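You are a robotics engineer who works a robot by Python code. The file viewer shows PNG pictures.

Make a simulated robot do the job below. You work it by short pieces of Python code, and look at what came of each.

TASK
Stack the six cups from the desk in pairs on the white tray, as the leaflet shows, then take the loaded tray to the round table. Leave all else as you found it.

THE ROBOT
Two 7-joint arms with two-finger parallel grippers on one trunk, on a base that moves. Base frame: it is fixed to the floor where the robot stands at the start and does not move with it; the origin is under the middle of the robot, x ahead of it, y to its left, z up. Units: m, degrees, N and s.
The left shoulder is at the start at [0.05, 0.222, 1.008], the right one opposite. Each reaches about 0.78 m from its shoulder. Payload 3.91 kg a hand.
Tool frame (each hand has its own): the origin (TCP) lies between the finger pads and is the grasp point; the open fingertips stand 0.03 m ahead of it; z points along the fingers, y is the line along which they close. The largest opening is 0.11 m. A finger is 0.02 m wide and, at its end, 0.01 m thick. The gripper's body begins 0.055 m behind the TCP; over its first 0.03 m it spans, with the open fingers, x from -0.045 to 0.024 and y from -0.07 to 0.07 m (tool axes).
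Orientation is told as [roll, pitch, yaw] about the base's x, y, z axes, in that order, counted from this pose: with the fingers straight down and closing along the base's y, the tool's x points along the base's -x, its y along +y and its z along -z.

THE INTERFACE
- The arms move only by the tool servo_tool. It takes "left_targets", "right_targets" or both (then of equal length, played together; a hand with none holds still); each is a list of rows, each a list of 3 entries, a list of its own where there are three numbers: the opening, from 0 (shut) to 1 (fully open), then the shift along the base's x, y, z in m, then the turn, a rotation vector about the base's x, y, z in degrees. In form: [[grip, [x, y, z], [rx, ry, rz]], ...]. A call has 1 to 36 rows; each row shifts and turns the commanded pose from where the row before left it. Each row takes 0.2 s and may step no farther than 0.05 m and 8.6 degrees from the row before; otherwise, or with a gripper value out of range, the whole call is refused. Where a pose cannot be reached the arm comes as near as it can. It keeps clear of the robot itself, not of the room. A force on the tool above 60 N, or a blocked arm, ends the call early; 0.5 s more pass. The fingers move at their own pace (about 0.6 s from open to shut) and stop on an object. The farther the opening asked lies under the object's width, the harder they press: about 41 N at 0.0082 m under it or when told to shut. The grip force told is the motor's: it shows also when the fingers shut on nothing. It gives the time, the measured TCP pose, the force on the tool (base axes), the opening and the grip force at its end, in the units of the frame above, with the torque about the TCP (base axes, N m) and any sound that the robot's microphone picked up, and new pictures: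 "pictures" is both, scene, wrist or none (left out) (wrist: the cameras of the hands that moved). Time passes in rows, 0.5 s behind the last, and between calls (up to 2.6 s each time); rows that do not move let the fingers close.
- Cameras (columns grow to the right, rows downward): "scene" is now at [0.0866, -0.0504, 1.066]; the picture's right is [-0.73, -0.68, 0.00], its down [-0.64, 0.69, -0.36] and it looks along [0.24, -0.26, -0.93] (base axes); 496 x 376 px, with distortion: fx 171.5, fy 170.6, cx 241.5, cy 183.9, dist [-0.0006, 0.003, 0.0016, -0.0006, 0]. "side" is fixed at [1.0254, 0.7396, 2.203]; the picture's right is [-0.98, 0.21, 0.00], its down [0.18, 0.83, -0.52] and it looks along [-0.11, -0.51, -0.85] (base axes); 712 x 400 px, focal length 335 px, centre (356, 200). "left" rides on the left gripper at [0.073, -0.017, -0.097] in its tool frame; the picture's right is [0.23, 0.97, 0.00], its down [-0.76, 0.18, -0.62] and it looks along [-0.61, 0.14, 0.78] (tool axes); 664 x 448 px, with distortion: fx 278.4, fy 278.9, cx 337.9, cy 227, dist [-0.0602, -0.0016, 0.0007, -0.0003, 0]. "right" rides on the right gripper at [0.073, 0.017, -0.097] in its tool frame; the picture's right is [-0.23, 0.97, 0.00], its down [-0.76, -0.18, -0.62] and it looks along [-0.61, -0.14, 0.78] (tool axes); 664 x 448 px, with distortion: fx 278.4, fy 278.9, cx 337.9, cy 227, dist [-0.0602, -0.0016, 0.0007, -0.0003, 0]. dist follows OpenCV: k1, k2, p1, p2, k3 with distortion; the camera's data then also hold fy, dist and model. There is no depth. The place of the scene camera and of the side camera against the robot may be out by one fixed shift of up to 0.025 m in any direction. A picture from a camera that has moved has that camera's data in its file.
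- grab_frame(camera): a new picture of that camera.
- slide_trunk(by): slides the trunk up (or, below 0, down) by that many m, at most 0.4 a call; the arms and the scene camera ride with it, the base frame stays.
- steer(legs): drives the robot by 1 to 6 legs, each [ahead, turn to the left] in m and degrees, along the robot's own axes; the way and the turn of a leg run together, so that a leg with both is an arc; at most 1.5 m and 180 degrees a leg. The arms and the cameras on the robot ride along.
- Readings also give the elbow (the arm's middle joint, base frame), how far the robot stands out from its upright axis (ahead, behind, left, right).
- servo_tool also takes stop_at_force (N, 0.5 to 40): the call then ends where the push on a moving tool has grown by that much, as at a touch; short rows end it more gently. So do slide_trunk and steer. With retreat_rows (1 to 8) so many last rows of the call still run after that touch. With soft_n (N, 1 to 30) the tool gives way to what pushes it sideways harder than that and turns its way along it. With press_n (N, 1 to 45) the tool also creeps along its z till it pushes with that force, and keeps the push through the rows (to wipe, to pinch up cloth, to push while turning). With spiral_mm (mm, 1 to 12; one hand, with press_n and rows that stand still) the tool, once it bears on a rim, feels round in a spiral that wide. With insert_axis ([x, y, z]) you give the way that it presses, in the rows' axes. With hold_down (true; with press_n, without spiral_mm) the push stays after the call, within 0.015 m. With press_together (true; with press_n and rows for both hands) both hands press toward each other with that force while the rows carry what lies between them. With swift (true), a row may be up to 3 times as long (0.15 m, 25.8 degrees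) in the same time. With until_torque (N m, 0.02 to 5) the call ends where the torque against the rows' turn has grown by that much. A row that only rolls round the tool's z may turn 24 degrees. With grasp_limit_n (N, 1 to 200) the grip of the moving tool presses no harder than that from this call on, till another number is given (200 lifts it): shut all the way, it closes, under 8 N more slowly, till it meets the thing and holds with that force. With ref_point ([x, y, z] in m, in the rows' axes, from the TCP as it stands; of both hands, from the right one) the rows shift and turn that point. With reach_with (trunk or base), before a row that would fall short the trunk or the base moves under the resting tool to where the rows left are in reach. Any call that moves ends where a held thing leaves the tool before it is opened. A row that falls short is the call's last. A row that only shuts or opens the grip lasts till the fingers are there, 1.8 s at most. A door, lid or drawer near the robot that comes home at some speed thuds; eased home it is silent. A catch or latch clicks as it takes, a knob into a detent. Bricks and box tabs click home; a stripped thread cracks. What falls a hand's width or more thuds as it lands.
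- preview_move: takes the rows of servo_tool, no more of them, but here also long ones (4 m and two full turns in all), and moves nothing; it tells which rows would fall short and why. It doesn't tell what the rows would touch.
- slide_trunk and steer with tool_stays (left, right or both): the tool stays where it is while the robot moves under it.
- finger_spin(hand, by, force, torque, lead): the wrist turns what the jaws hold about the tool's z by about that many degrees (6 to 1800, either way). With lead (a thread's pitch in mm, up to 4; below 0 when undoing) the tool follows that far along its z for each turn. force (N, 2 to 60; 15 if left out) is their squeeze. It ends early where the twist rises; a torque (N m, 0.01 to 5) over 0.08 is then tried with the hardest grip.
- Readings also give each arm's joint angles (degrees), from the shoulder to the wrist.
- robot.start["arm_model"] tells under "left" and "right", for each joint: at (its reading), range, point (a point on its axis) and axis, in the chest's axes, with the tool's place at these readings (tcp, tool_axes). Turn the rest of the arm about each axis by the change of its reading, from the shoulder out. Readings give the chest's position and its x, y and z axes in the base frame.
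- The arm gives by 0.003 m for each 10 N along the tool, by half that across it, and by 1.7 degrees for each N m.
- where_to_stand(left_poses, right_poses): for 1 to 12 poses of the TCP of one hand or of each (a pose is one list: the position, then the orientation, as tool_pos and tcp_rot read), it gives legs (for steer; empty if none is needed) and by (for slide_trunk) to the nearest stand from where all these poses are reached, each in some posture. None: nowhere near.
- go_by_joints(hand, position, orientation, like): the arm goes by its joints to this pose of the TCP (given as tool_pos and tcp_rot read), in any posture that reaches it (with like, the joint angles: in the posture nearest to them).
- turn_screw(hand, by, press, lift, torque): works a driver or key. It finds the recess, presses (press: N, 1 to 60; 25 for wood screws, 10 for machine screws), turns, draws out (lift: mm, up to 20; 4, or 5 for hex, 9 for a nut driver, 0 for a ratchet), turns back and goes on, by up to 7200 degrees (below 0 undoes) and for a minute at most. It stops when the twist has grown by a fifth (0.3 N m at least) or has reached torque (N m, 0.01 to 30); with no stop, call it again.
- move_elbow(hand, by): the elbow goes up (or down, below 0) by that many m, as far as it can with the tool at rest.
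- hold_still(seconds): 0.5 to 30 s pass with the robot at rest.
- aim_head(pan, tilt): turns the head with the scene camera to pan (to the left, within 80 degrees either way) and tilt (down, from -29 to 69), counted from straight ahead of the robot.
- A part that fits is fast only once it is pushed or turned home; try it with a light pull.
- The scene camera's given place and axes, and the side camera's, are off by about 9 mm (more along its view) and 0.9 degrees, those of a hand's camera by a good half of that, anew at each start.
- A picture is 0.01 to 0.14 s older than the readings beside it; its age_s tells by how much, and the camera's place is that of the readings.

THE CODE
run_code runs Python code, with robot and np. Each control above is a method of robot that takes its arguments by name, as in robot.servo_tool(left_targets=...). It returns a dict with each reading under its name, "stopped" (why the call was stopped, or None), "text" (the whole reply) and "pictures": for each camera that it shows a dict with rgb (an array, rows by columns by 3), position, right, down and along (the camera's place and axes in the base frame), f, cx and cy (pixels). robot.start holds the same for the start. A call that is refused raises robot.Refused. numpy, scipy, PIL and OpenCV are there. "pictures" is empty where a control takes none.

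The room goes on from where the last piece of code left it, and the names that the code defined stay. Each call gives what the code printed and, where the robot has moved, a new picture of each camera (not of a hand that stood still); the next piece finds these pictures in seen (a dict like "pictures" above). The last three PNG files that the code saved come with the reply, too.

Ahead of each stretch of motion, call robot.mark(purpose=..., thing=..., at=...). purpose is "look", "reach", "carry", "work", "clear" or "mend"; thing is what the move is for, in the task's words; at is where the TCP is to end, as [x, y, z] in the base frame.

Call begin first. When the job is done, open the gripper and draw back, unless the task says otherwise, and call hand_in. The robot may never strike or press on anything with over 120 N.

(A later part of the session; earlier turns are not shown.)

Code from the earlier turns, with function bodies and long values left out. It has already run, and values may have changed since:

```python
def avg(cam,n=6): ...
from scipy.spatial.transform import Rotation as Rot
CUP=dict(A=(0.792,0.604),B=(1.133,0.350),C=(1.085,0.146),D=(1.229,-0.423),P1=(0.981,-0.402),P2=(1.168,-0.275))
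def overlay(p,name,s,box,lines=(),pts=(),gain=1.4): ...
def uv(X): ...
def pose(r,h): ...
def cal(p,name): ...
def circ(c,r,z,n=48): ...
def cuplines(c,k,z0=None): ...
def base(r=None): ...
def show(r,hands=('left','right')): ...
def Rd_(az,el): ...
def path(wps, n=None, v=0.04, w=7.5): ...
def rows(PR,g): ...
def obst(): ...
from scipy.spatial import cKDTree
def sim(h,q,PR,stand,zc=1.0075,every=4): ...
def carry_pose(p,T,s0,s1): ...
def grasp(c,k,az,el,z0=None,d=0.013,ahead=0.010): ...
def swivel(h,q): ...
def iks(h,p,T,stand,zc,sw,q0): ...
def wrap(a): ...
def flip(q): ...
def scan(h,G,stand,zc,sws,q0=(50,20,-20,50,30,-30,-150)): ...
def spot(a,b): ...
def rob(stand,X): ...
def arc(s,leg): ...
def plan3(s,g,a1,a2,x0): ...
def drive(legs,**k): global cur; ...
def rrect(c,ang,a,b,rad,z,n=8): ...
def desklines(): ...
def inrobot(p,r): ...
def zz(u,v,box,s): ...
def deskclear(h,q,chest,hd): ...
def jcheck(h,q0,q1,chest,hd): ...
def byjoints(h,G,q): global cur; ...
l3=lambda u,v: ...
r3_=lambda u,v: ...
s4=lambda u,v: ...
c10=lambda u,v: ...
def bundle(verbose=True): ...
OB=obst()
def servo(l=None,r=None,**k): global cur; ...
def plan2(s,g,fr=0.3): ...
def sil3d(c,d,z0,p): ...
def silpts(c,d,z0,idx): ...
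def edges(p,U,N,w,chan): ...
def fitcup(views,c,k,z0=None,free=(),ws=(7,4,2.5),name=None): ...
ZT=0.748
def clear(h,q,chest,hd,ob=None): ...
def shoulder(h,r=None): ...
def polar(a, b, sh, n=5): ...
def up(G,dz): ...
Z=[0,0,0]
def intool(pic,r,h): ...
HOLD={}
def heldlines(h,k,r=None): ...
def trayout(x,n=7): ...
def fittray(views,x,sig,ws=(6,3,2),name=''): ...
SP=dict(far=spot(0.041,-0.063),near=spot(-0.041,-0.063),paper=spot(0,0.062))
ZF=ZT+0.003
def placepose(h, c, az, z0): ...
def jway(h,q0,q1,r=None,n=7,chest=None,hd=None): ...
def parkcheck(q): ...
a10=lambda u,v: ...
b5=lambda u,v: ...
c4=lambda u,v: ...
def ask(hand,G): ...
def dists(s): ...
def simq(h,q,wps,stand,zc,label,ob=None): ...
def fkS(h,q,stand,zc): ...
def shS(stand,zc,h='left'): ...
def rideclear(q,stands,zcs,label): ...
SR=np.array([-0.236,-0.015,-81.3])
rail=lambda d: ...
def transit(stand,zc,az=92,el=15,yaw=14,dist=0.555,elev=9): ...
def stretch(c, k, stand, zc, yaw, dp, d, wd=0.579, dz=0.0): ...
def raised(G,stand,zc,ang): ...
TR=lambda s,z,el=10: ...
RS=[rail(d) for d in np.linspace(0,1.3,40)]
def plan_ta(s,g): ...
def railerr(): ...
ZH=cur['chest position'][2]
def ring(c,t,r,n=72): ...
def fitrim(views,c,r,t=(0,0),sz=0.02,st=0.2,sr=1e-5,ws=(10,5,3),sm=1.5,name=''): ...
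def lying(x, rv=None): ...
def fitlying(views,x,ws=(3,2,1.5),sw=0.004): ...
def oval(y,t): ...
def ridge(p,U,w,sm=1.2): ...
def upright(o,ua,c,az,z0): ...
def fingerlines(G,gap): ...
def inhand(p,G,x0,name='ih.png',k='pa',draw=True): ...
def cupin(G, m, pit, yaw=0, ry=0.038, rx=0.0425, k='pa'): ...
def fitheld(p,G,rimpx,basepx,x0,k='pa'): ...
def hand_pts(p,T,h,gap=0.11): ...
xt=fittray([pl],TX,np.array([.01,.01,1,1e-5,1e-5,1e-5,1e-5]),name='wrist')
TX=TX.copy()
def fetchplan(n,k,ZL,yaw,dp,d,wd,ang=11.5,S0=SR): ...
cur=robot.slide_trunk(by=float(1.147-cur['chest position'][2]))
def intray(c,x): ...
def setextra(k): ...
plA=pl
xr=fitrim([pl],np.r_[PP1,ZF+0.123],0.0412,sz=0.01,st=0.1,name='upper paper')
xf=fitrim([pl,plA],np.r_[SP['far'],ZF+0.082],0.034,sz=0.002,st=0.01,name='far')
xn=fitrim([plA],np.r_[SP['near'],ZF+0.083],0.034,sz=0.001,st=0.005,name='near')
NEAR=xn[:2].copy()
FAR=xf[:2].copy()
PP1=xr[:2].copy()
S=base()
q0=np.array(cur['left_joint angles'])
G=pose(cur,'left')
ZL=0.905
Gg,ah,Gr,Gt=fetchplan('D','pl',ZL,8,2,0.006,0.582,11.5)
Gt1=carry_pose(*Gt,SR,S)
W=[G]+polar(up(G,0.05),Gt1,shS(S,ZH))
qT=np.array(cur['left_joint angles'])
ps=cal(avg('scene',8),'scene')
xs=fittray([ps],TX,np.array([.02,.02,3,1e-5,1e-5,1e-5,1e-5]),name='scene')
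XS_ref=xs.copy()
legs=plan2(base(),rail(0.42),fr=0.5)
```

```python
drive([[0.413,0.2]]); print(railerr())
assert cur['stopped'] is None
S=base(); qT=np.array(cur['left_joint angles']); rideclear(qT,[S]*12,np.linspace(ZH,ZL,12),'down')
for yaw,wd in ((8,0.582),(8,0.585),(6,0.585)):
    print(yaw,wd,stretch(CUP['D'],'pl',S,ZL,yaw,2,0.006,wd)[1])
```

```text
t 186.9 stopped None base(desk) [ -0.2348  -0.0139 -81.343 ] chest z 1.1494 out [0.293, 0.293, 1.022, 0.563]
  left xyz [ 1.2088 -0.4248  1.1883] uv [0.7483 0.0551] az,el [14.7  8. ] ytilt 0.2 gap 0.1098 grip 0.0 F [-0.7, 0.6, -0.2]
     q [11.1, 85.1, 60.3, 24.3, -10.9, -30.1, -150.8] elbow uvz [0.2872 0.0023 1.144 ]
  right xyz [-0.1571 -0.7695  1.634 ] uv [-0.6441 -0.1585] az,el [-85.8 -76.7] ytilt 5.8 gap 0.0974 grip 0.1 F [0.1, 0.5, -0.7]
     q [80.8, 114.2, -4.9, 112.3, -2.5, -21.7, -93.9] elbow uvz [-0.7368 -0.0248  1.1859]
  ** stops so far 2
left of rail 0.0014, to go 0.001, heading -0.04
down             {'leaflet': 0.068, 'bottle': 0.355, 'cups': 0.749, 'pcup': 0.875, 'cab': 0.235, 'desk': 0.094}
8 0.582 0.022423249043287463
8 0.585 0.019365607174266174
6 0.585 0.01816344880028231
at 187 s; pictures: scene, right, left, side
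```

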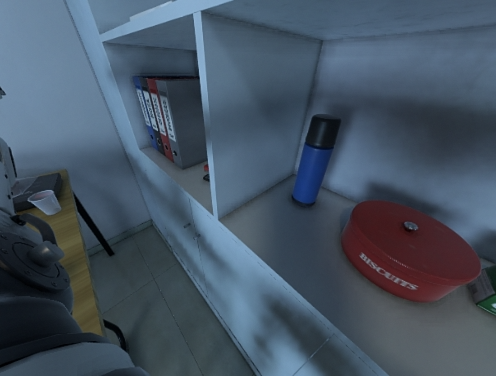

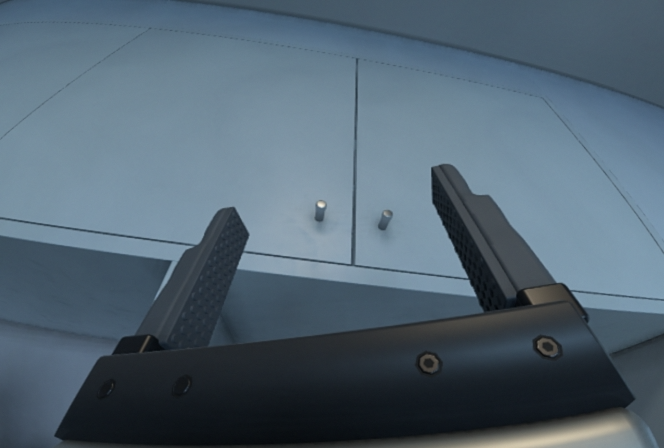

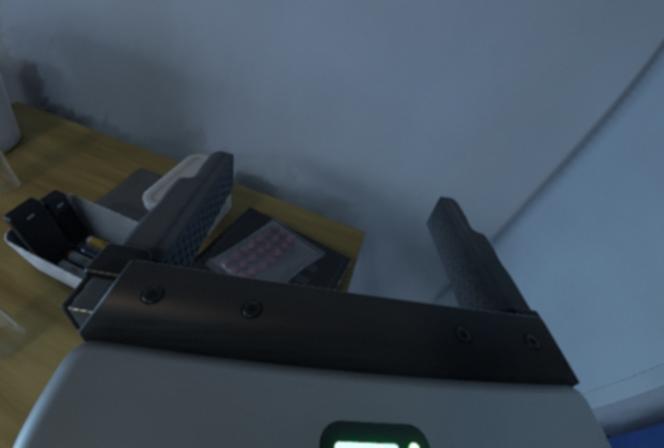

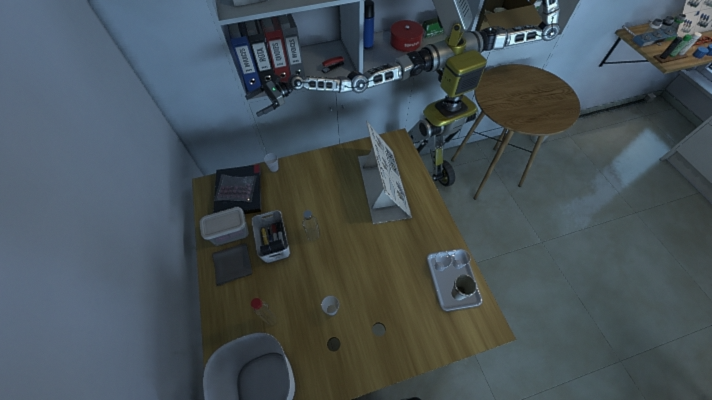

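```python
cur=robot.slide_trunk(by=float(0.915-cur['chest position'][2])); show(cur,('left',))
pl=cal(avg('left',5),'left'); overlay(pl,'o.png',2,(0,0,664,448),lines=cuplines(CUP['D'],'pl'))
S=base(); q0=np.array(cur['left_joint angles']); G=pose(cur,'left'); ZC=cur['chest position'][2]
for yaw,wd in ((8,0.583),(7,0.585),(6,0.586),(6,0.588)):
    Gg,ah=stretch(CUP['D'],'pl',S,ZC,yaw,1,0.006,wd); W=polar(G,Gg,shS(S,ZC),3)
    print(yaw,wd,'ahead %.4f'%ah); simq('left',q0,W,S,ZC,'g'); print('   ',robot.preview_move(left_targets=rows(path(W,v=0.025),1.0))['text'][:300])
```

```text
t 190.3 stopped None base(desk) [ -0.2347  -0.0144 -81.343 ] chest z 0.915 out [0.293, 0.293, 1.022, 0.563]
  left xyz [ 1.2084 -0.4254  0.9553] uv [0.7478 0.0546] az,el [14.6  7.9] ytilt 0.2 gap 0.1098 grip 0.1 F [0.2, 0.3, 0.8]
     q [9.1, 85.1, 61.5, 24.4, -10.5, -30.1, -150.3] elbow uvz [0.288  0.0006 0.91  ]
  ** stops so far 2
8 0.583 ahead 0.0223
g                6 [   9.   73.   71.   22.  -37.  -18. -134.] sw 9 err 0.000 lim 20 step 6 {'leaflet': 0.085, 'bottle': 0.35, 'cups': 0.75, 'pcup': 0.876, 'cab': 0.235, 'desk': 0.037}
    every row is in reach
7 0.585 ahead 0.0197
g                6 [  10.   75.   70.   18.  -37.  -15. -134.] sw 9 err 0.000 lim 20 step 6 {'leaflet': 0.085, 'bottle': 0.35, 'cups': 0.75, 'pcup': 0.876, 'cab': 0.235, 'desk': 0.037}
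    every row is in reach
6 0.586 ahead 0.0181
g                6 [  11.   76.   71.   16.  -36.  -13. -136.] sw 8 err 0.000 lim 19 step 6 {'leaflet': 0.085, 'bottle': 0.351, 'cups': 0.75, 'pcup': 0.876, 'cab': 0.235, 'desk': 0.037}
    every row is in reach
6 0.588 ahead 0.0161
g                6 [  16.   80.   62.    8.  -47.  -10. -121.] sw 10 err 0.001 lim 20 step 16 {'leaflet': 0.085, 'bottle': 0.351, 'cups': 0.75, 'pcup': 0.876, 'cab': 0.235, 'desk': 0.037}
    left hand would fall short: row 7 (row 7: the arm is stretched; short by 0.013 m and 0.0 degrees; the last pose is in reach with the trunk moved by -0.05 m; with reach_with the robot looks for a place from which the rows are in reach)
at 190 s; pictures: scene, right, left, side, o.png
```

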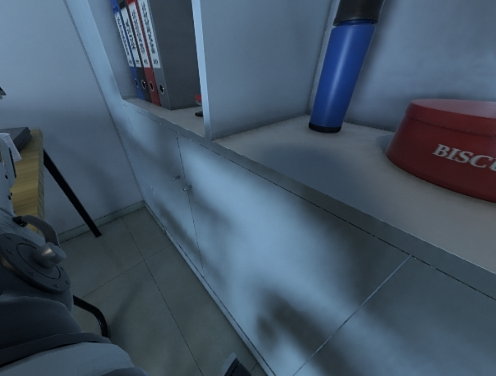

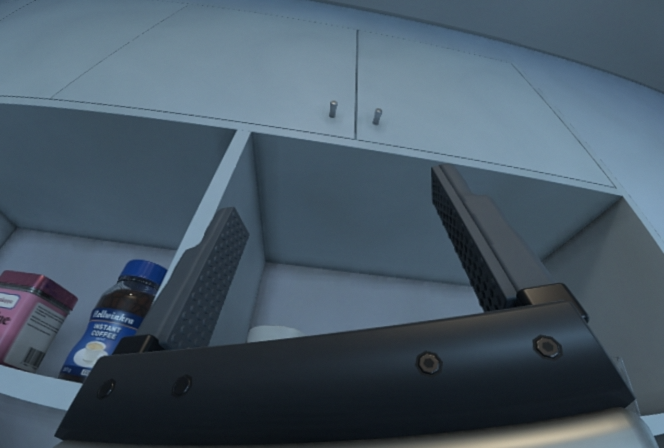

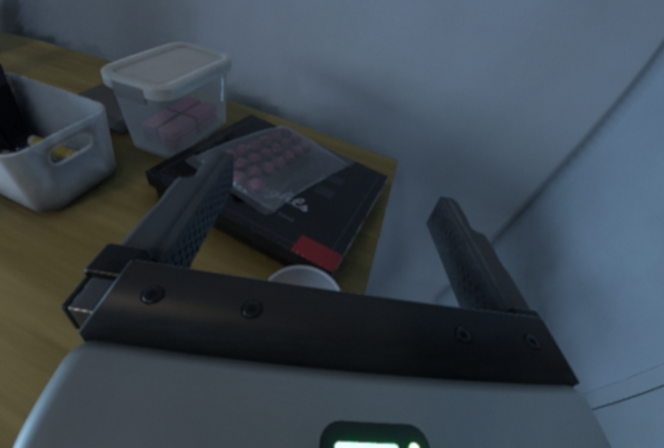

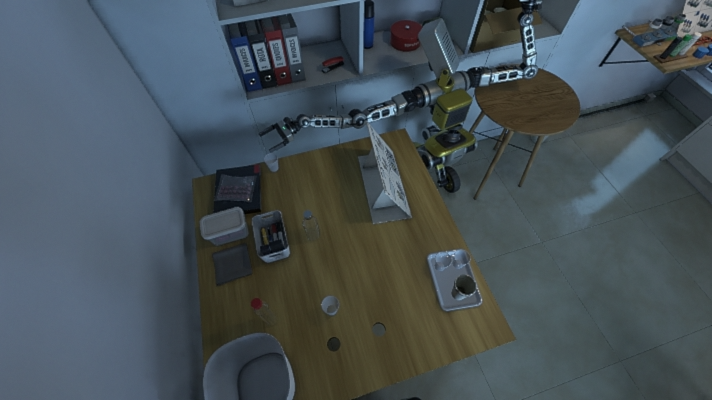

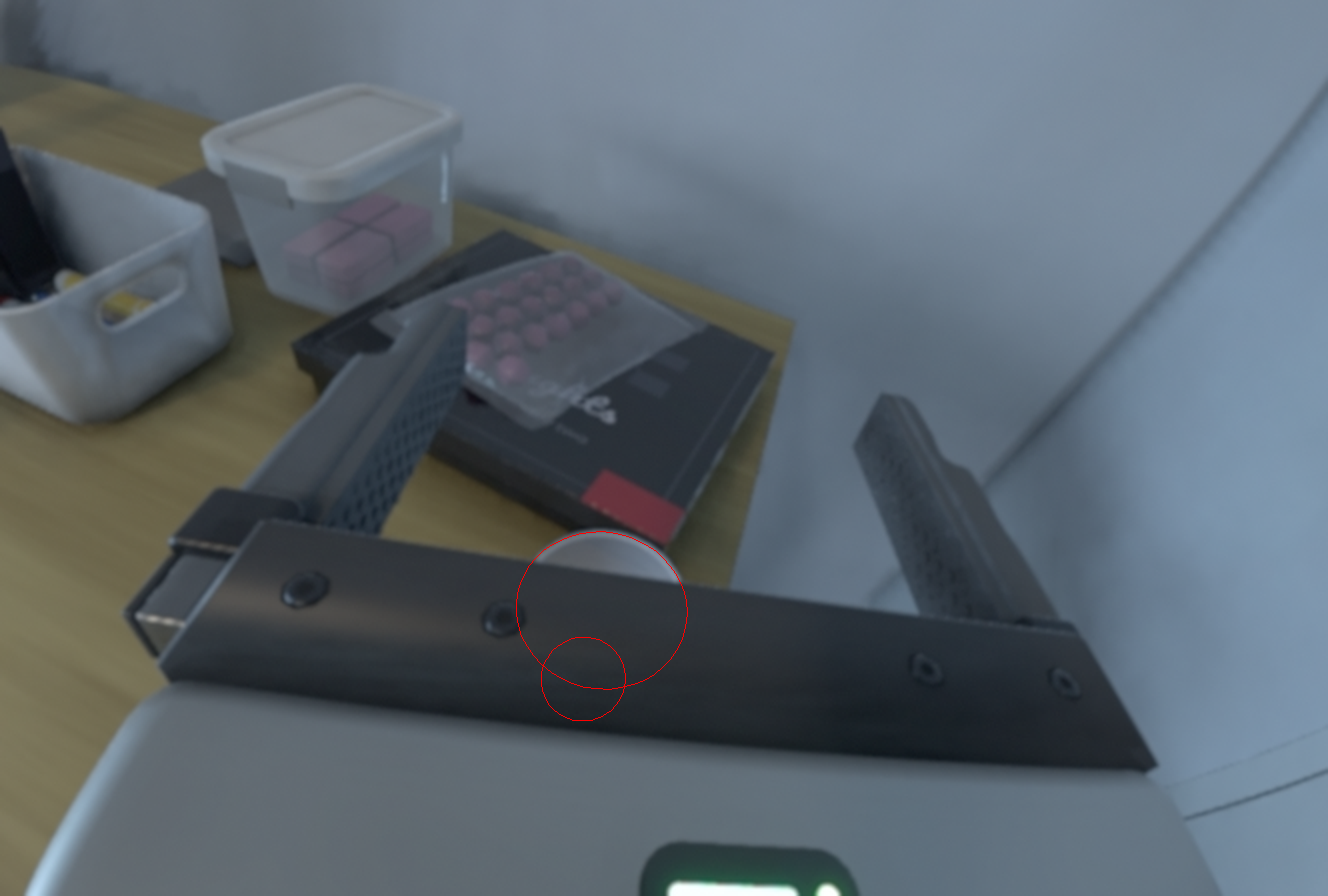

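```python
Gg,ah=stretch(CUP['D'],'pl',S,ZC,6,1,0.005,0.585); W=polar(G,Gg,shS(S,ZC),3); print(ah)
robot.mark(purpose="reach",thing="plastic cup in the corner",at=[float(x) for x in Gg[0]])
servo(l=rows(path(W,v=0.022),(1.0,0.9)))
pl2=cal(avg('left',5),'left'); G=pose(cur,'left'); print('miss',Gg[0]-G[0])
xr=fitrim([pl2],np.r_[CUP['D'],ZT+0.083],0.034,sz=0.002,st=0.01,name='D')
print('in tool',G[1].T@(xr[:3]-G[0]))
overlay(pl2,'o.png',2,(0,0,664,448),lines=[circ(xr,0.034,xr[2])]+fingerlines(G,cur['left_finger_gap']))
```

```text
0.018990621192176198
t 192.4 stopped None base(desk) [ -0.2347  -0.0144 -81.343 ] chest z 0.915 out [0.293, 0.293, 1.027, 0.563]
  left xyz [ 1.2154 -0.4188  0.8288] uv [0.7554 0.0605] az,el [12.8  7.7] ytilt 0.0 gap 0.0989 grip 0.1 F [-0.3, -0.3, 0.0]
     q [9.9, 77.0, 68.3, 14.0, -35.1, -12.5, -133.0] elbow uvz [ 0.2818 -0.0031  0.8709]
  ** left joints allow a turn about the tool's z of [130.0, -360.0]
  ** stops so far 2
miss [-0.      0.0007 -0.0003]
rim D c [ 1.2334 -0.4133  0.8308] uv [0.7738 0.0642] tilt deg [-0.3 -0.1] r 0.0340 med 0.22 [66]
in tool [0.0045 0.0004 0.0183]
at 192 s; pictures: scene, left, side, o.png
```

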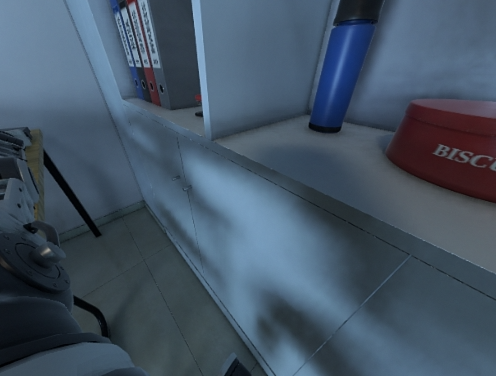

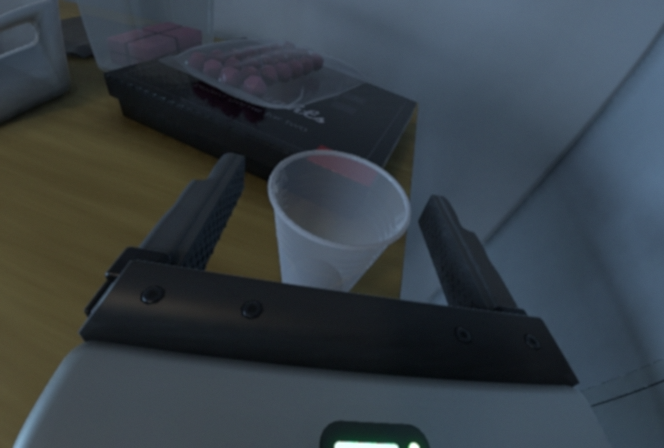

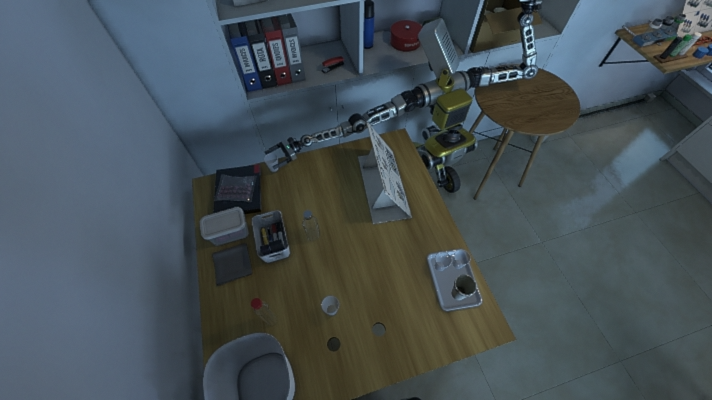

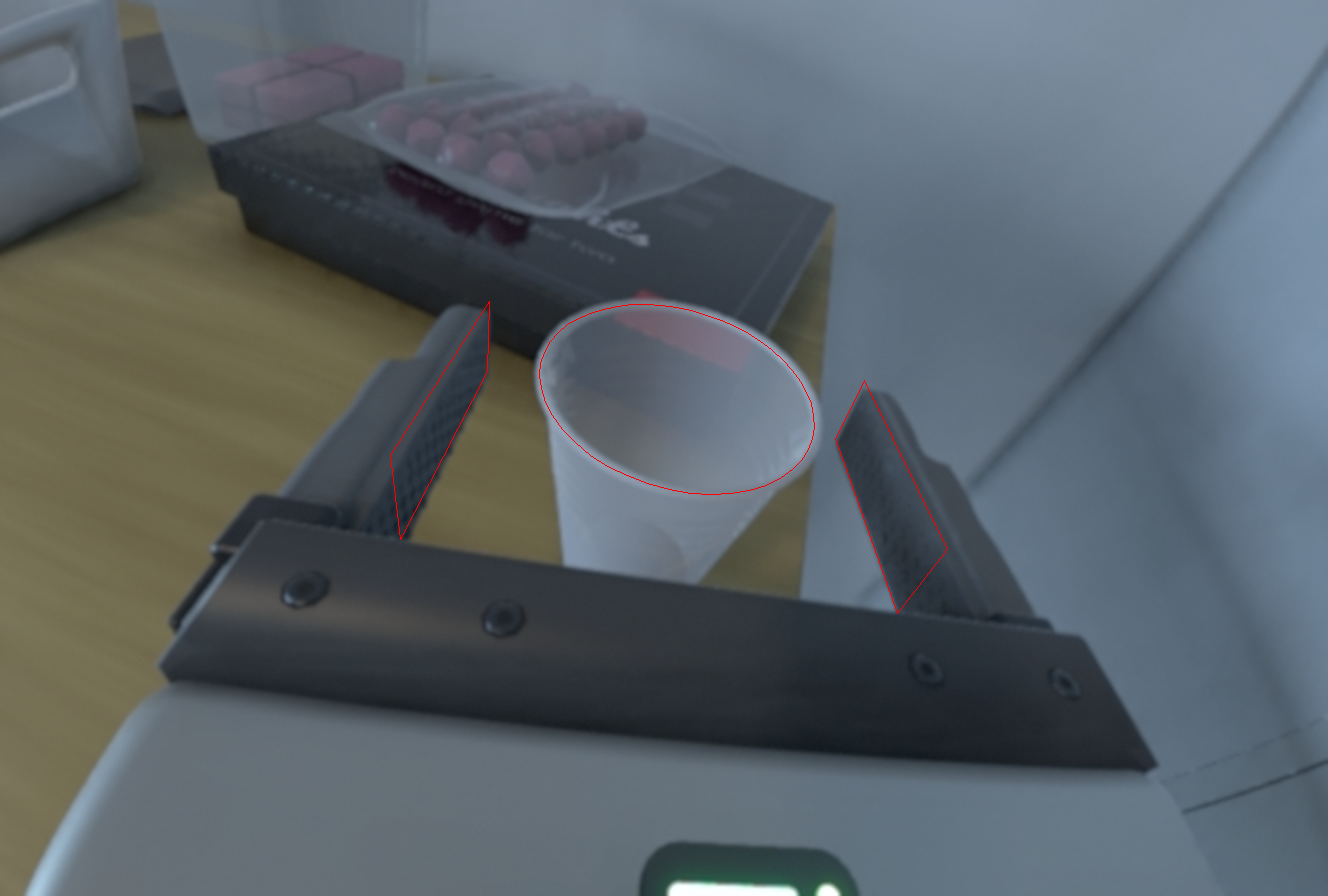

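```python
servo(l=[[0.0,Z,Z]]*5,grasp_limit_n=2)
pl=cal(avg('left',4),'left'); G=pose(cur,'left'); overlay(pl,'o.png',3,(180,100,520,340),lines=[circ(xr[:2],0.034,xr[2])])
HOLD['left']=(G[1].T@(np.r_[xr[:2],ZT]-G[0])*[1,0,1],G[1].T@np.array([0,0,1.])); print(HOLD['left'])
```

```text
t 195.8 stopped None base(desk) [ -0.2347  -0.0144 -81.343 ] chest z 0.915 out [0.293, 0.293, 1.026, 0.563]
  left xyz [ 1.215  -0.4196  0.8292] uv [0.755  0.0597] az,el [12.8  7.6] ytilt 0.1 gap 0.0652 grip 1.9 F [0.4, 0.1, 0.0]
     q [9.8, 77.0, 68.3, 14.1, -34.8, -12.6, -133.3] elbow uvz [ 0.2818 -0.0031  0.8709]
  ** left_mean force [-0.17, -0.08, 0.06]
  ** right_mean force [-0.1, -0.11, 0.13]
  ** left joints allow a turn about the tool's z of [130.0, -360.0]
  ** stops so far 2
(array([-0.0779, -0.    ,  0.03  ]), array([ 0.9912,  0.0012, -0.1323]))
at 196 s; pictures: scene, left, side, o.png
```

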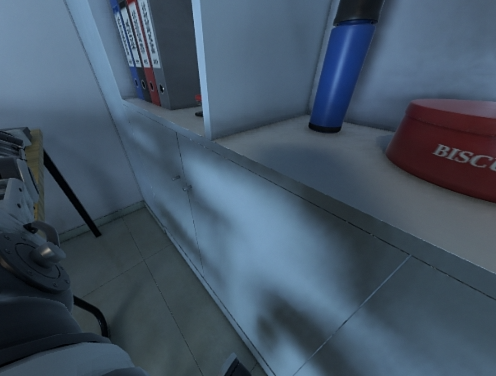

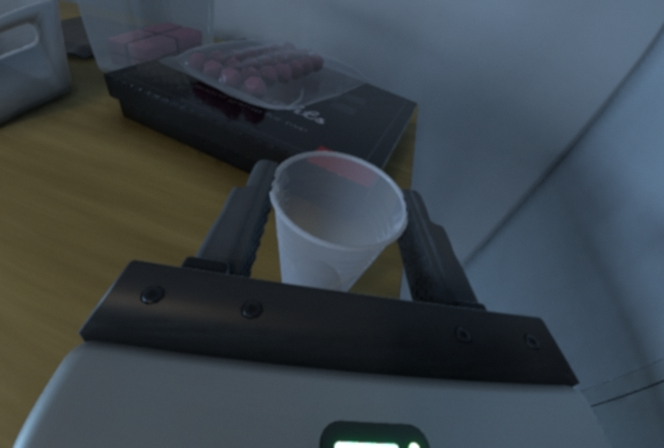

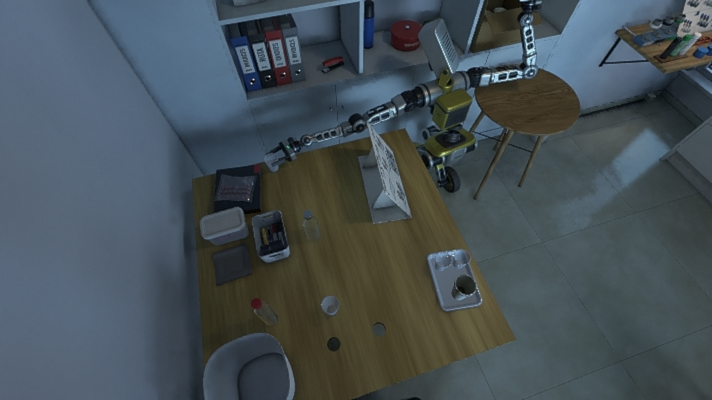

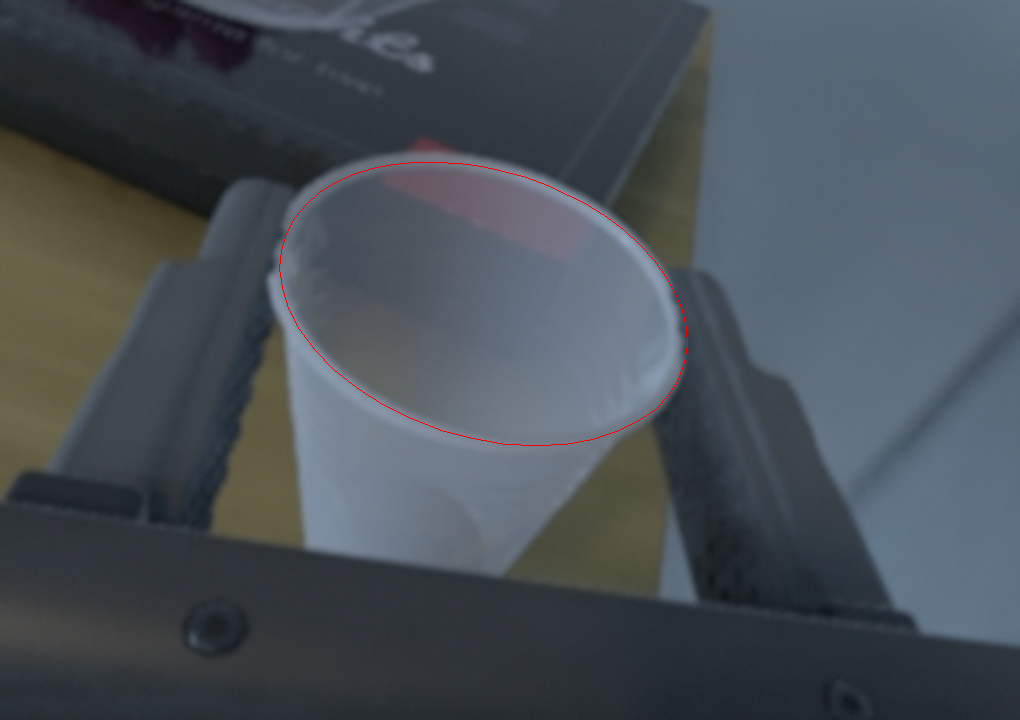

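```python
Gr=raised(G,S,ZC,12.5); sh=shS(S,ZC); w=Gr[0]-0.19*Gr[1][:,2]-sh; Gr=(Gr[0]-0.004*w/np.linalg.norm(w),Gr[1])
W=polar(G,Gr,sh,3); q0=np.array(cur['left_joint angles'])
q=simq('left',q0,W,S,ZC,'lift'); rideclear(q,RS,[ZH]*40,'ride')
NEAR=np.array([0.474,0.2962])
robot.mark(purpose="carry",thing="plastic cup from the corner",at=[float(NEAR[0]),float(NEAR[1]),0.85])
servo(l=rows(path(W,v=0.022),0.0))
pl=cal(avg('left',3),'left'); overlay(pl,'o.png',2,(0,0,664,448),lines=heldlines('left','pl'))
qT=np.array(cur['left_joint angles']); setextra('pl'); rideclear(qT,RS,[ZH]*40,'ride')
OB['cups']=np.vstack([circ(FAR,0.0357,ZF+0.083,24),circ(FAR,0.03,ZF+0.04,24)])
for d in (1.10,1.20,1.30):
    s1=arc(S,[-d,0]); G2=fkS('left',qT,s1,ZH)
    for az in (-35,-25,-12,0):
        GP=placepose('left',NEAR,az,ZF+0.016); GH=up(GP,0.085)
        q=simq('left',qT,polar(G2,up(GH,0.07),shS(s1,ZH))+[GH,GP],s1,ZH,'d%.2f az%d'%(d,az))
```

```text
lift             6 [   5.   84.   70.   26.   -8.  -29. -157.] sw 16 err 0.000 lim 15 step 6 {'leaflet': 0.082, 'bottle': 0.352, 'cups': 0.747, 'pcup': 0.872, 'cab': 0.235, 'desk': 0.039}
ride             {'leaflet': 0.057, 'bottle': 0.2, 'cups': 0.234, 'pcup': 0.191, 'cab': 0.234, 'desk': 0.334}
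t 197.9 stopped None base(desk) [ -0.2347  -0.0144 -81.343 ] chest z 0.915 out [0.293, 0.293, 1.023, 0.563]
  left xyz [ 1.2126 -0.4192  0.956 ] uv [0.7526 0.0603] az,el [12.8  7.8] ytilt 0.0 gap 0.0653 grip 1.9 F [0.3, -0.2, -0.5]
     q [6.6, 87.3, 64.0, 19.7, -5.5, -26.0, -155.0] elbow uvz [0.2879 0.0058 0.9206]
  ** left joints allow a turn about the tool's z of [20.0, -350.0]
  ** stops so far 2
ride             {'leaflet': 0.073, 'bottle': 0.153, 'cups': 0.25, 'pcup': 0.207, 'cab': 0.234, 'desk': 0.345}
d1.10 az-35      23 [ -28.  -23.   33.  125.  -45.   -9. -137.] sw -5 err 0.081 lim 0 step 13 {'leaflet': 0.252, 'bottle': 0.438, 'cups': 0.015, 'pcup': 0.025, 'cab': 1.091, 'desk': 0.02}
d1.10 az-25      24 [-33.  -3.  13. 124. -74. -45. -99.] sw 9 err 0.050 lim 13 step 12 {'leaflet': 0.233, 'bottle': 0.42, 'cups': 0.018, 'pcup': 0.027, 'cab': 1.073, 'desk': 0.017}
d1.10 az-12      24 [-26.  16.  -4. 120. -70. -81. -93.] sw 23 err 0.004 lim 16 step 11 {'leaflet': 0.22, 'bottle': 0.405, 'cups': 0.016, 'pcup': 0.027, 'cab': 1.062, 'desk': 0.017}
d1.10 az0        24 [ -16.   21.  -11.  114.  -66. -100.  -92.] sw 27 err 0.000 lim 4 step 11 {'leaflet': 0.214, 'bottle': 0.396, 'cups': 0.017, 'pcup': 0.032, 'cab': 1.047, 'desk': 0.017}
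d1.20 az-35      25 [ -19.    7.   10.  114.  -62.  -42. -107.] sw 15 err 0.000 lim 14 step 11 {'leaflet': 0.27, 'bottle': 0.466, 'cups': 0.016, 'pcup': 0.025, 'cab': 1.098, 'desk': 0.017}
d1.20 az-25      25 [-14.  19.  -4. 111. -63. -67. -98.] sw 27 err 0.000 lim 16 step 10 {'leaflet': 0.26, 'bottle': 0.456, 'cups': 0.018, 'pcup': 0.027, 'cab': 1.094, 'desk': 0.017}
d1.20 az-12      25 [ -3.  24. -15. 104. -60. -89. -93.] sw 33 err 0.000 lim 14 step 10 {'leaflet': 0.25, 'bottle': 0.445, 'cups': 0.016, 'pcup': 0.027, 'cab': 1.091, 'desk': 0.017}
d1.20 az0        26 [   6.   25.  -22.   96.  -57. -104.  -90.] sw 35 err 0.000 lim 1 step 9 {'leaflet': 0.245, 'bottle': 0.436, 'cups': 0.017, 'pcup': 0.031, 'cab': 1.081, 'desk': 0.017}
d1.30 az-35      26 [  0.  23.  -8.  97. -56. -57. -99.] sw 31 err 0.000 lim 16 step 9 {'leaflet': 0.27, 'bottle': 0.497, 'cups': 0.016, 'pcup': 0.025, 'cab': 1.099, 'desk': 0.017}
d1.30 az-25      26 [  8.  26. -18.  92. -54. -74. -93.] sw 36 err 0.000 lim 17 step 9 {'leaflet': 0.261, 'bottle': 0.488, 'cups': 0.018, 'pcup': 0.027, 'cab': 1.094, 'desk': 0.017}
d1.30 az-12      27 [ 19.  26. -28.  82. -52. -90. -89.] sw 39 err 0.000 lim 14 step 8 {'leaflet': 0.251, 'bottle': 0.476, 'cups': 0.016, 'pcup': 0.027, 'cab': 1.092, 'desk': 0.017}
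d1.30 az0        27 [  28.   23.  -33.   70.  -49. -100.  -84.] sw 40 err 0.000 lim 4 step 10 {'leaflet': 0.245, 'bottle': 0.467, 'cups': 0.017, 'pcup': 0.031, 'cab': 1.088, 'desk': 0.017}
at 198 s; pictures: scene, left, side, o.png
```

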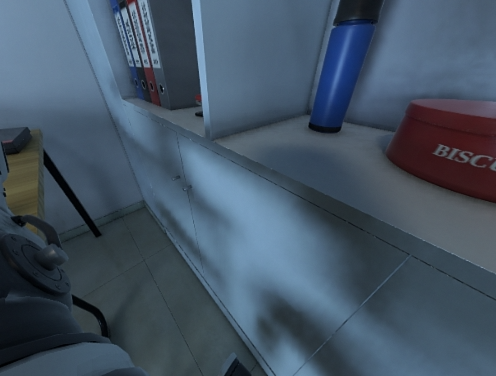

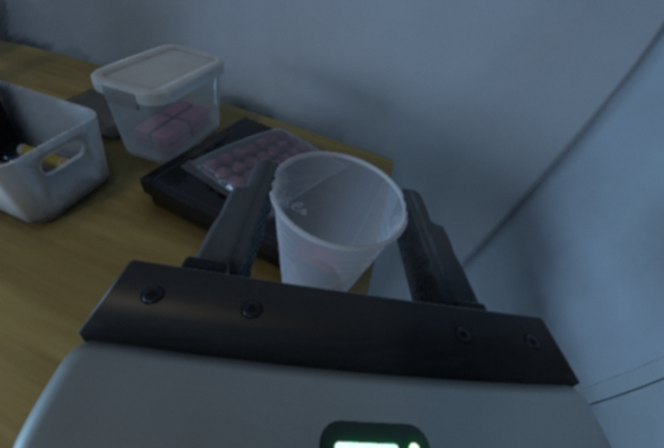

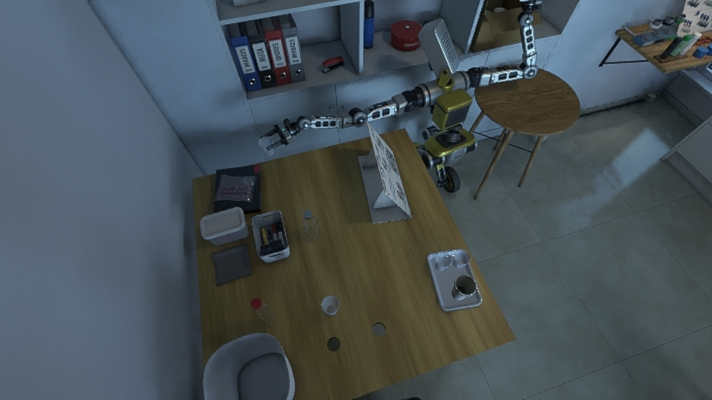

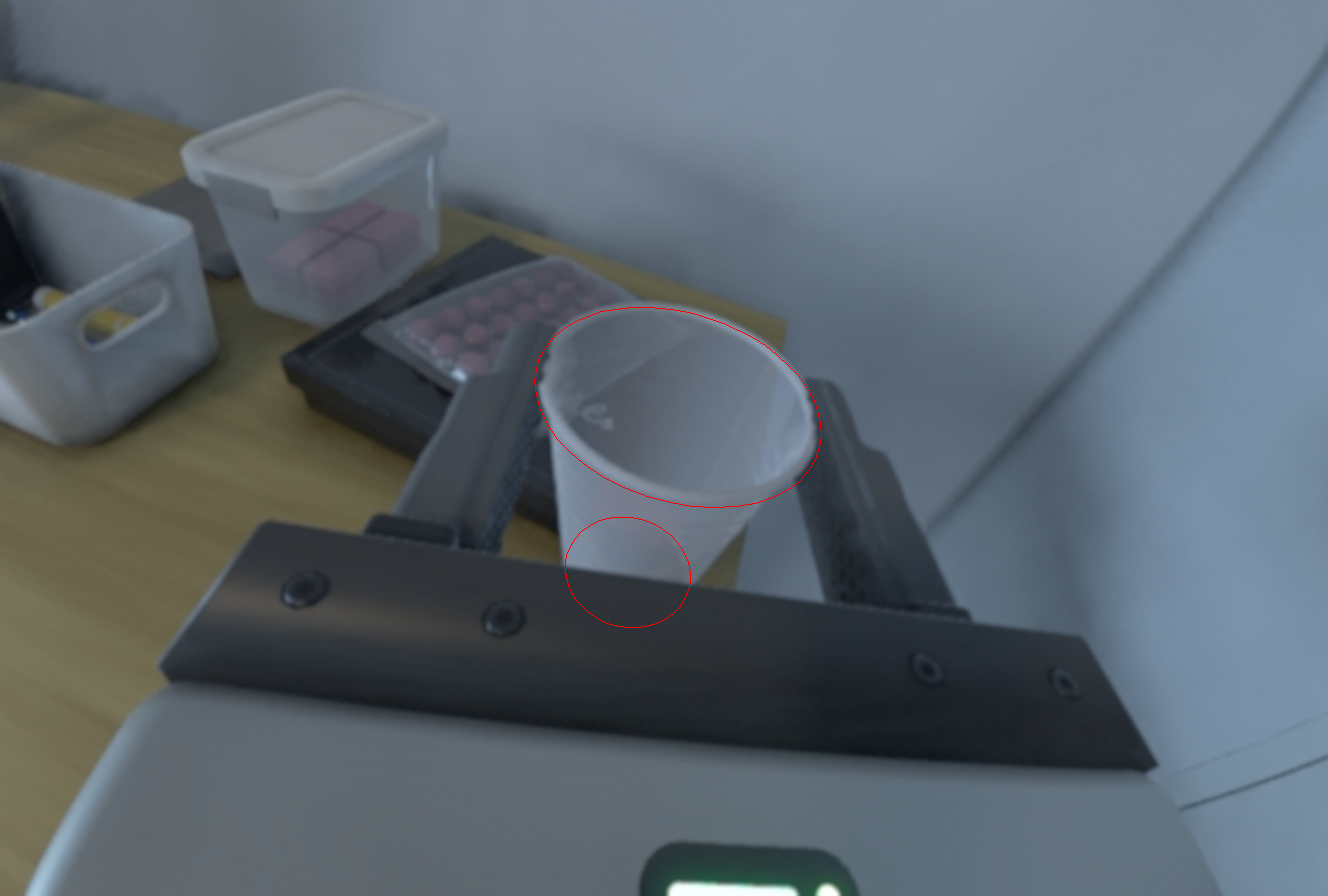

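```python
cur=robot.slide_trunk(by=float(1.146-cur['chest position'][2])); show(cur,('left',))
qT=np.array(cur['left_joint angles']); rideclear(qT,RS,[cur['chest position'][2]]*40,'ride')
assert cur['stopped'] is None and cur['chest position'][2]>1.135
drive([[-1.30,0]]); print(railerr())
ps=cal(avg('scene',8),'scene')
xs=fittray([ps],TX,np.array([.02,.02,3,1e-5,1e-5,1e-5,1e-5]),name='scene'); print('ref',XS_ref[:3])
overlay(ps,'o2.png',7,(120,150,250,270),lines=cuplines(NEAR+xs[:2]-TX[:2],'pl',ZF)+[trayout(xs)])
```

```text
t 201.5 stopped None base(desk) [ -0.2347  -0.0144 -81.343 ] chest z 1.1465 out [0.293, 0.293, 1.023, 0.563]
  left xyz [ 1.2119 -0.418   1.1864] uv [0.752  0.0616] az,el [12.7  7.7] ytilt 0.1 gap 0.0653 grip 2.0 F [-0.6, -0.3, -1.0]
     q [12.0, 86.8, 61.2, 20.1, -7.2, -26.1, -156.1] elbow uvz [0.2851 0.0036 1.1515]
  ** stops so far 2
ride             {'leaflet': 0.068, 'bottle': 0.149, 'cups': 0.244, 'pcup': 0.201, 'cab': 0.234, 'desk': 0.342}
t 207.8 stopped None base(desk) [ -0.4432   1.2603 -80.643 ] chest z 1.1474 out [0.293, 0.293, 1.023, 0.563]
  left xyz [0.8834 0.8479 1.1864] uv [0.5451 1.3529] az,el [13.7  7.8] ytilt 0.1 gap 0.0652 grip 1.8 F [-0.1, 0.2, -0.3]
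     q [12.0, 86.9, 61.1, 20.1, -7.0, -26.1, -156.1] elbow uvz [0.0786 1.2855 1.1493]
  right xyz [-0.4794  0.4758  1.6296] uv [-0.8469  1.1118] az,el [-84.8 -76.8] ytilt 5.8 gap 0.0974 grip 0.0 F [0.3, -0.9, 0.4]
     q [81.1, 114.3, -5.3, 112.4, -2.8, -21.6, -93.5] elbow uvz [-0.9414  1.2413  1.1843]
  ** stops so far 2
left of rail -0.0119, to go 1.292, heading 0.66
tray scene [ 0.5218  0.3593 -3.0284  0.0908  0.1295  0.0295  0.7628] med px 0.24 [88]
ref [ 0.5217  0.3594 -3.2675]
at 208 s; pictures: scene, right, left, side, o2.png
```

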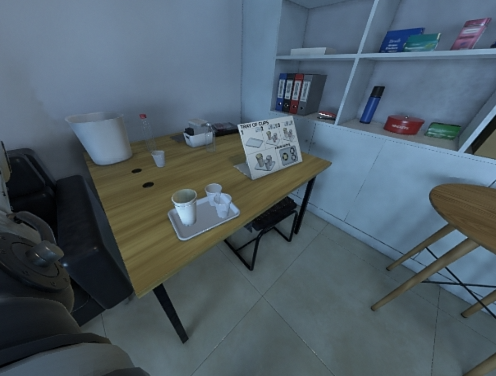

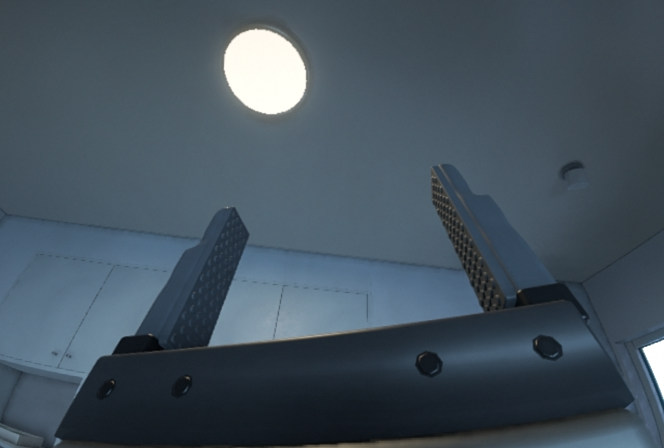

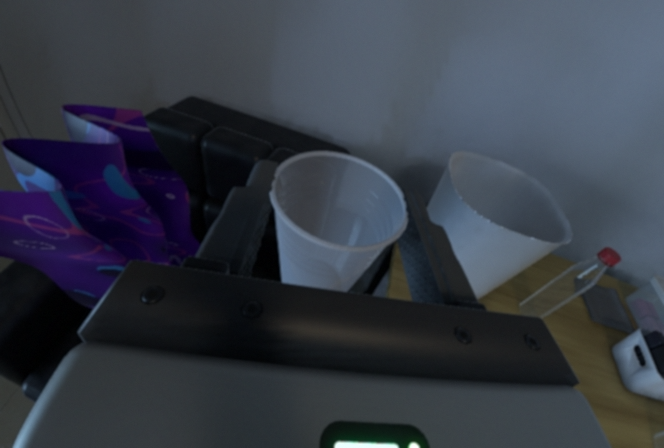

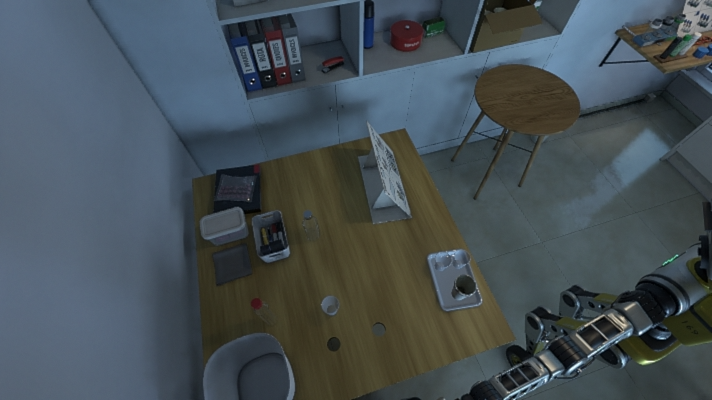

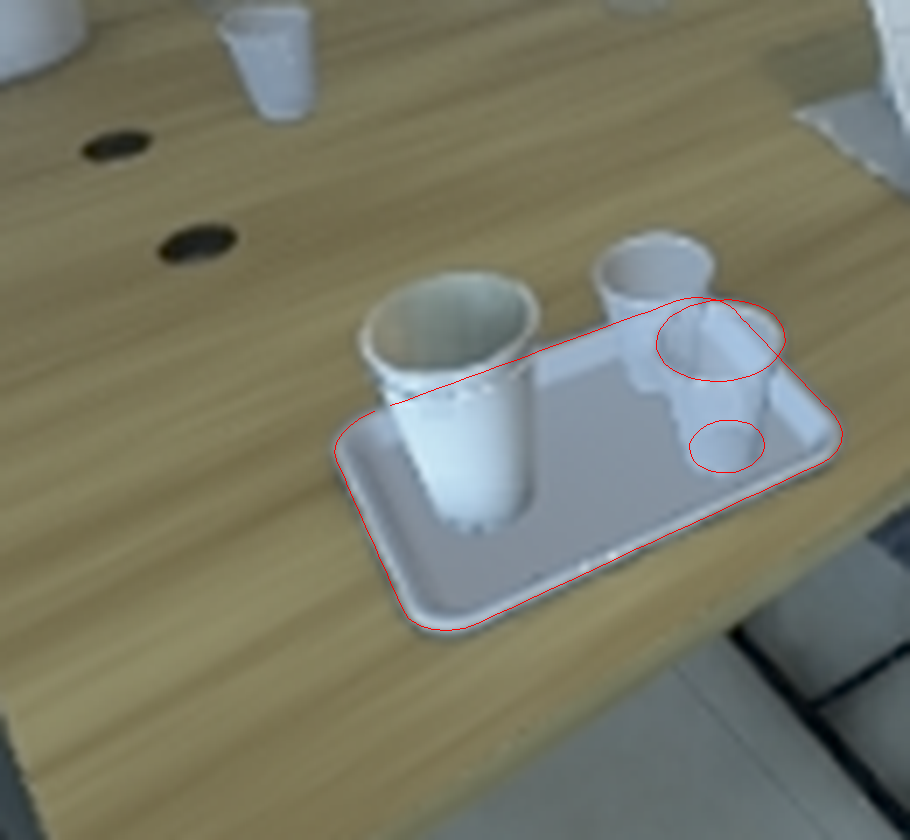

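```python
S=base(); ZC=cur['chest position'][2]; G=pose(cur,'left'); qT=np.array(cur['left_joint angles'])
GP=placepose('left',NEAR,-25,ZF+0.016); GH=up(GP,0.082); W=polar(G,up(GH,0.06),shS(S,ZC))+[GH]; PR=path(W,v=0.037,w=6.5)
q=simq('left',qT,W,S,ZC,'hover')
tr=cKDTree(OB['pcup']); print(np.round([tr.query(hand_pts(p,R.as_matrix(),'left',0.066))[0].min() for p,R in zip(*PR)],3))
tx=robot.preview_move(left_targets=rows(path(W+[GP]),0.0))['text']; print(tx[:300]); assert 'every row' in tx
robot.mark(purpose="carry",thing="plastic cup from the corner",at=[float(x) for x in GP[0]])
servo(l=rows(PR,0.0))
G=pose(cur,'left'); print('miss',GH[0]-G[0],np.degrees(Rot.from_matrix(GH[1]@G[1].T).as_rotvec()))
pl=cal(avg('left',6),'left'); overlay(pl,'o.png',2,(0,0,664,448),lines=[trayout(xt),circ(NEAR,0.034,ZF+0.083),circ(FAR,0.034,ZF+0.083),circ(PP1,0.0412,0.8773)])
pd=cal(avg('side',8),'side'); dd=np.array([0,0.003,0]); overlay(pd,'o3.png',9,(410,220,520,320),lines=[x+dd for x in heldlines('left','pl')+cuplines(NEAR,'pl',ZF)])
```

```text
hover            24 [   8.   21.   -5.  105.  -51.  -71. -114.] sw 25 err 0.000 lim 16 step 9 {'leaflet': 0.285, 'bottle': 0.494, 'cups': 0.03, 'pcup': 0.048, 'cab': 1.094, 'desk': 0.099}
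[0.469 0.459 0.441 0.414 0.387 0.361 0.335 0.311 0.288 0.265 0.243 0.223 0.205 0.189 0.174 0.161 0.138 0.117 0.099 0.085 0.078 0.08  0.082 0.076 0.068 0.062]
every row is in reach
t 213.3 stopped None base(desk) [ -0.4431   1.26   -80.643 ] chest z 1.1482 out [0.541, 0.293, 0.483, 0.563]
  left xyz [0.4555 0.3018 0.929 ] uv [0.0673 0.8499] az,el [-25.1   7.5] ytilt 0.0 gap 0.0652 grip 1.8 F [0.2, 0.1, 0.1]
     q [7.8, 20.6, -5.8, 105.3, -51.6, -71.0, -114.2] elbow uvz [-0.1036  1.2132  0.8719]
  ** left joints allow a turn about the tool's z of [100.0, -110.0]
  ** stops so far 2
miss [0.0002 0.001  0.0012] [-0.0165  0.1118  0.142 ]
at 213 s; pictures: scene, left, side, o.png, o3.png
```

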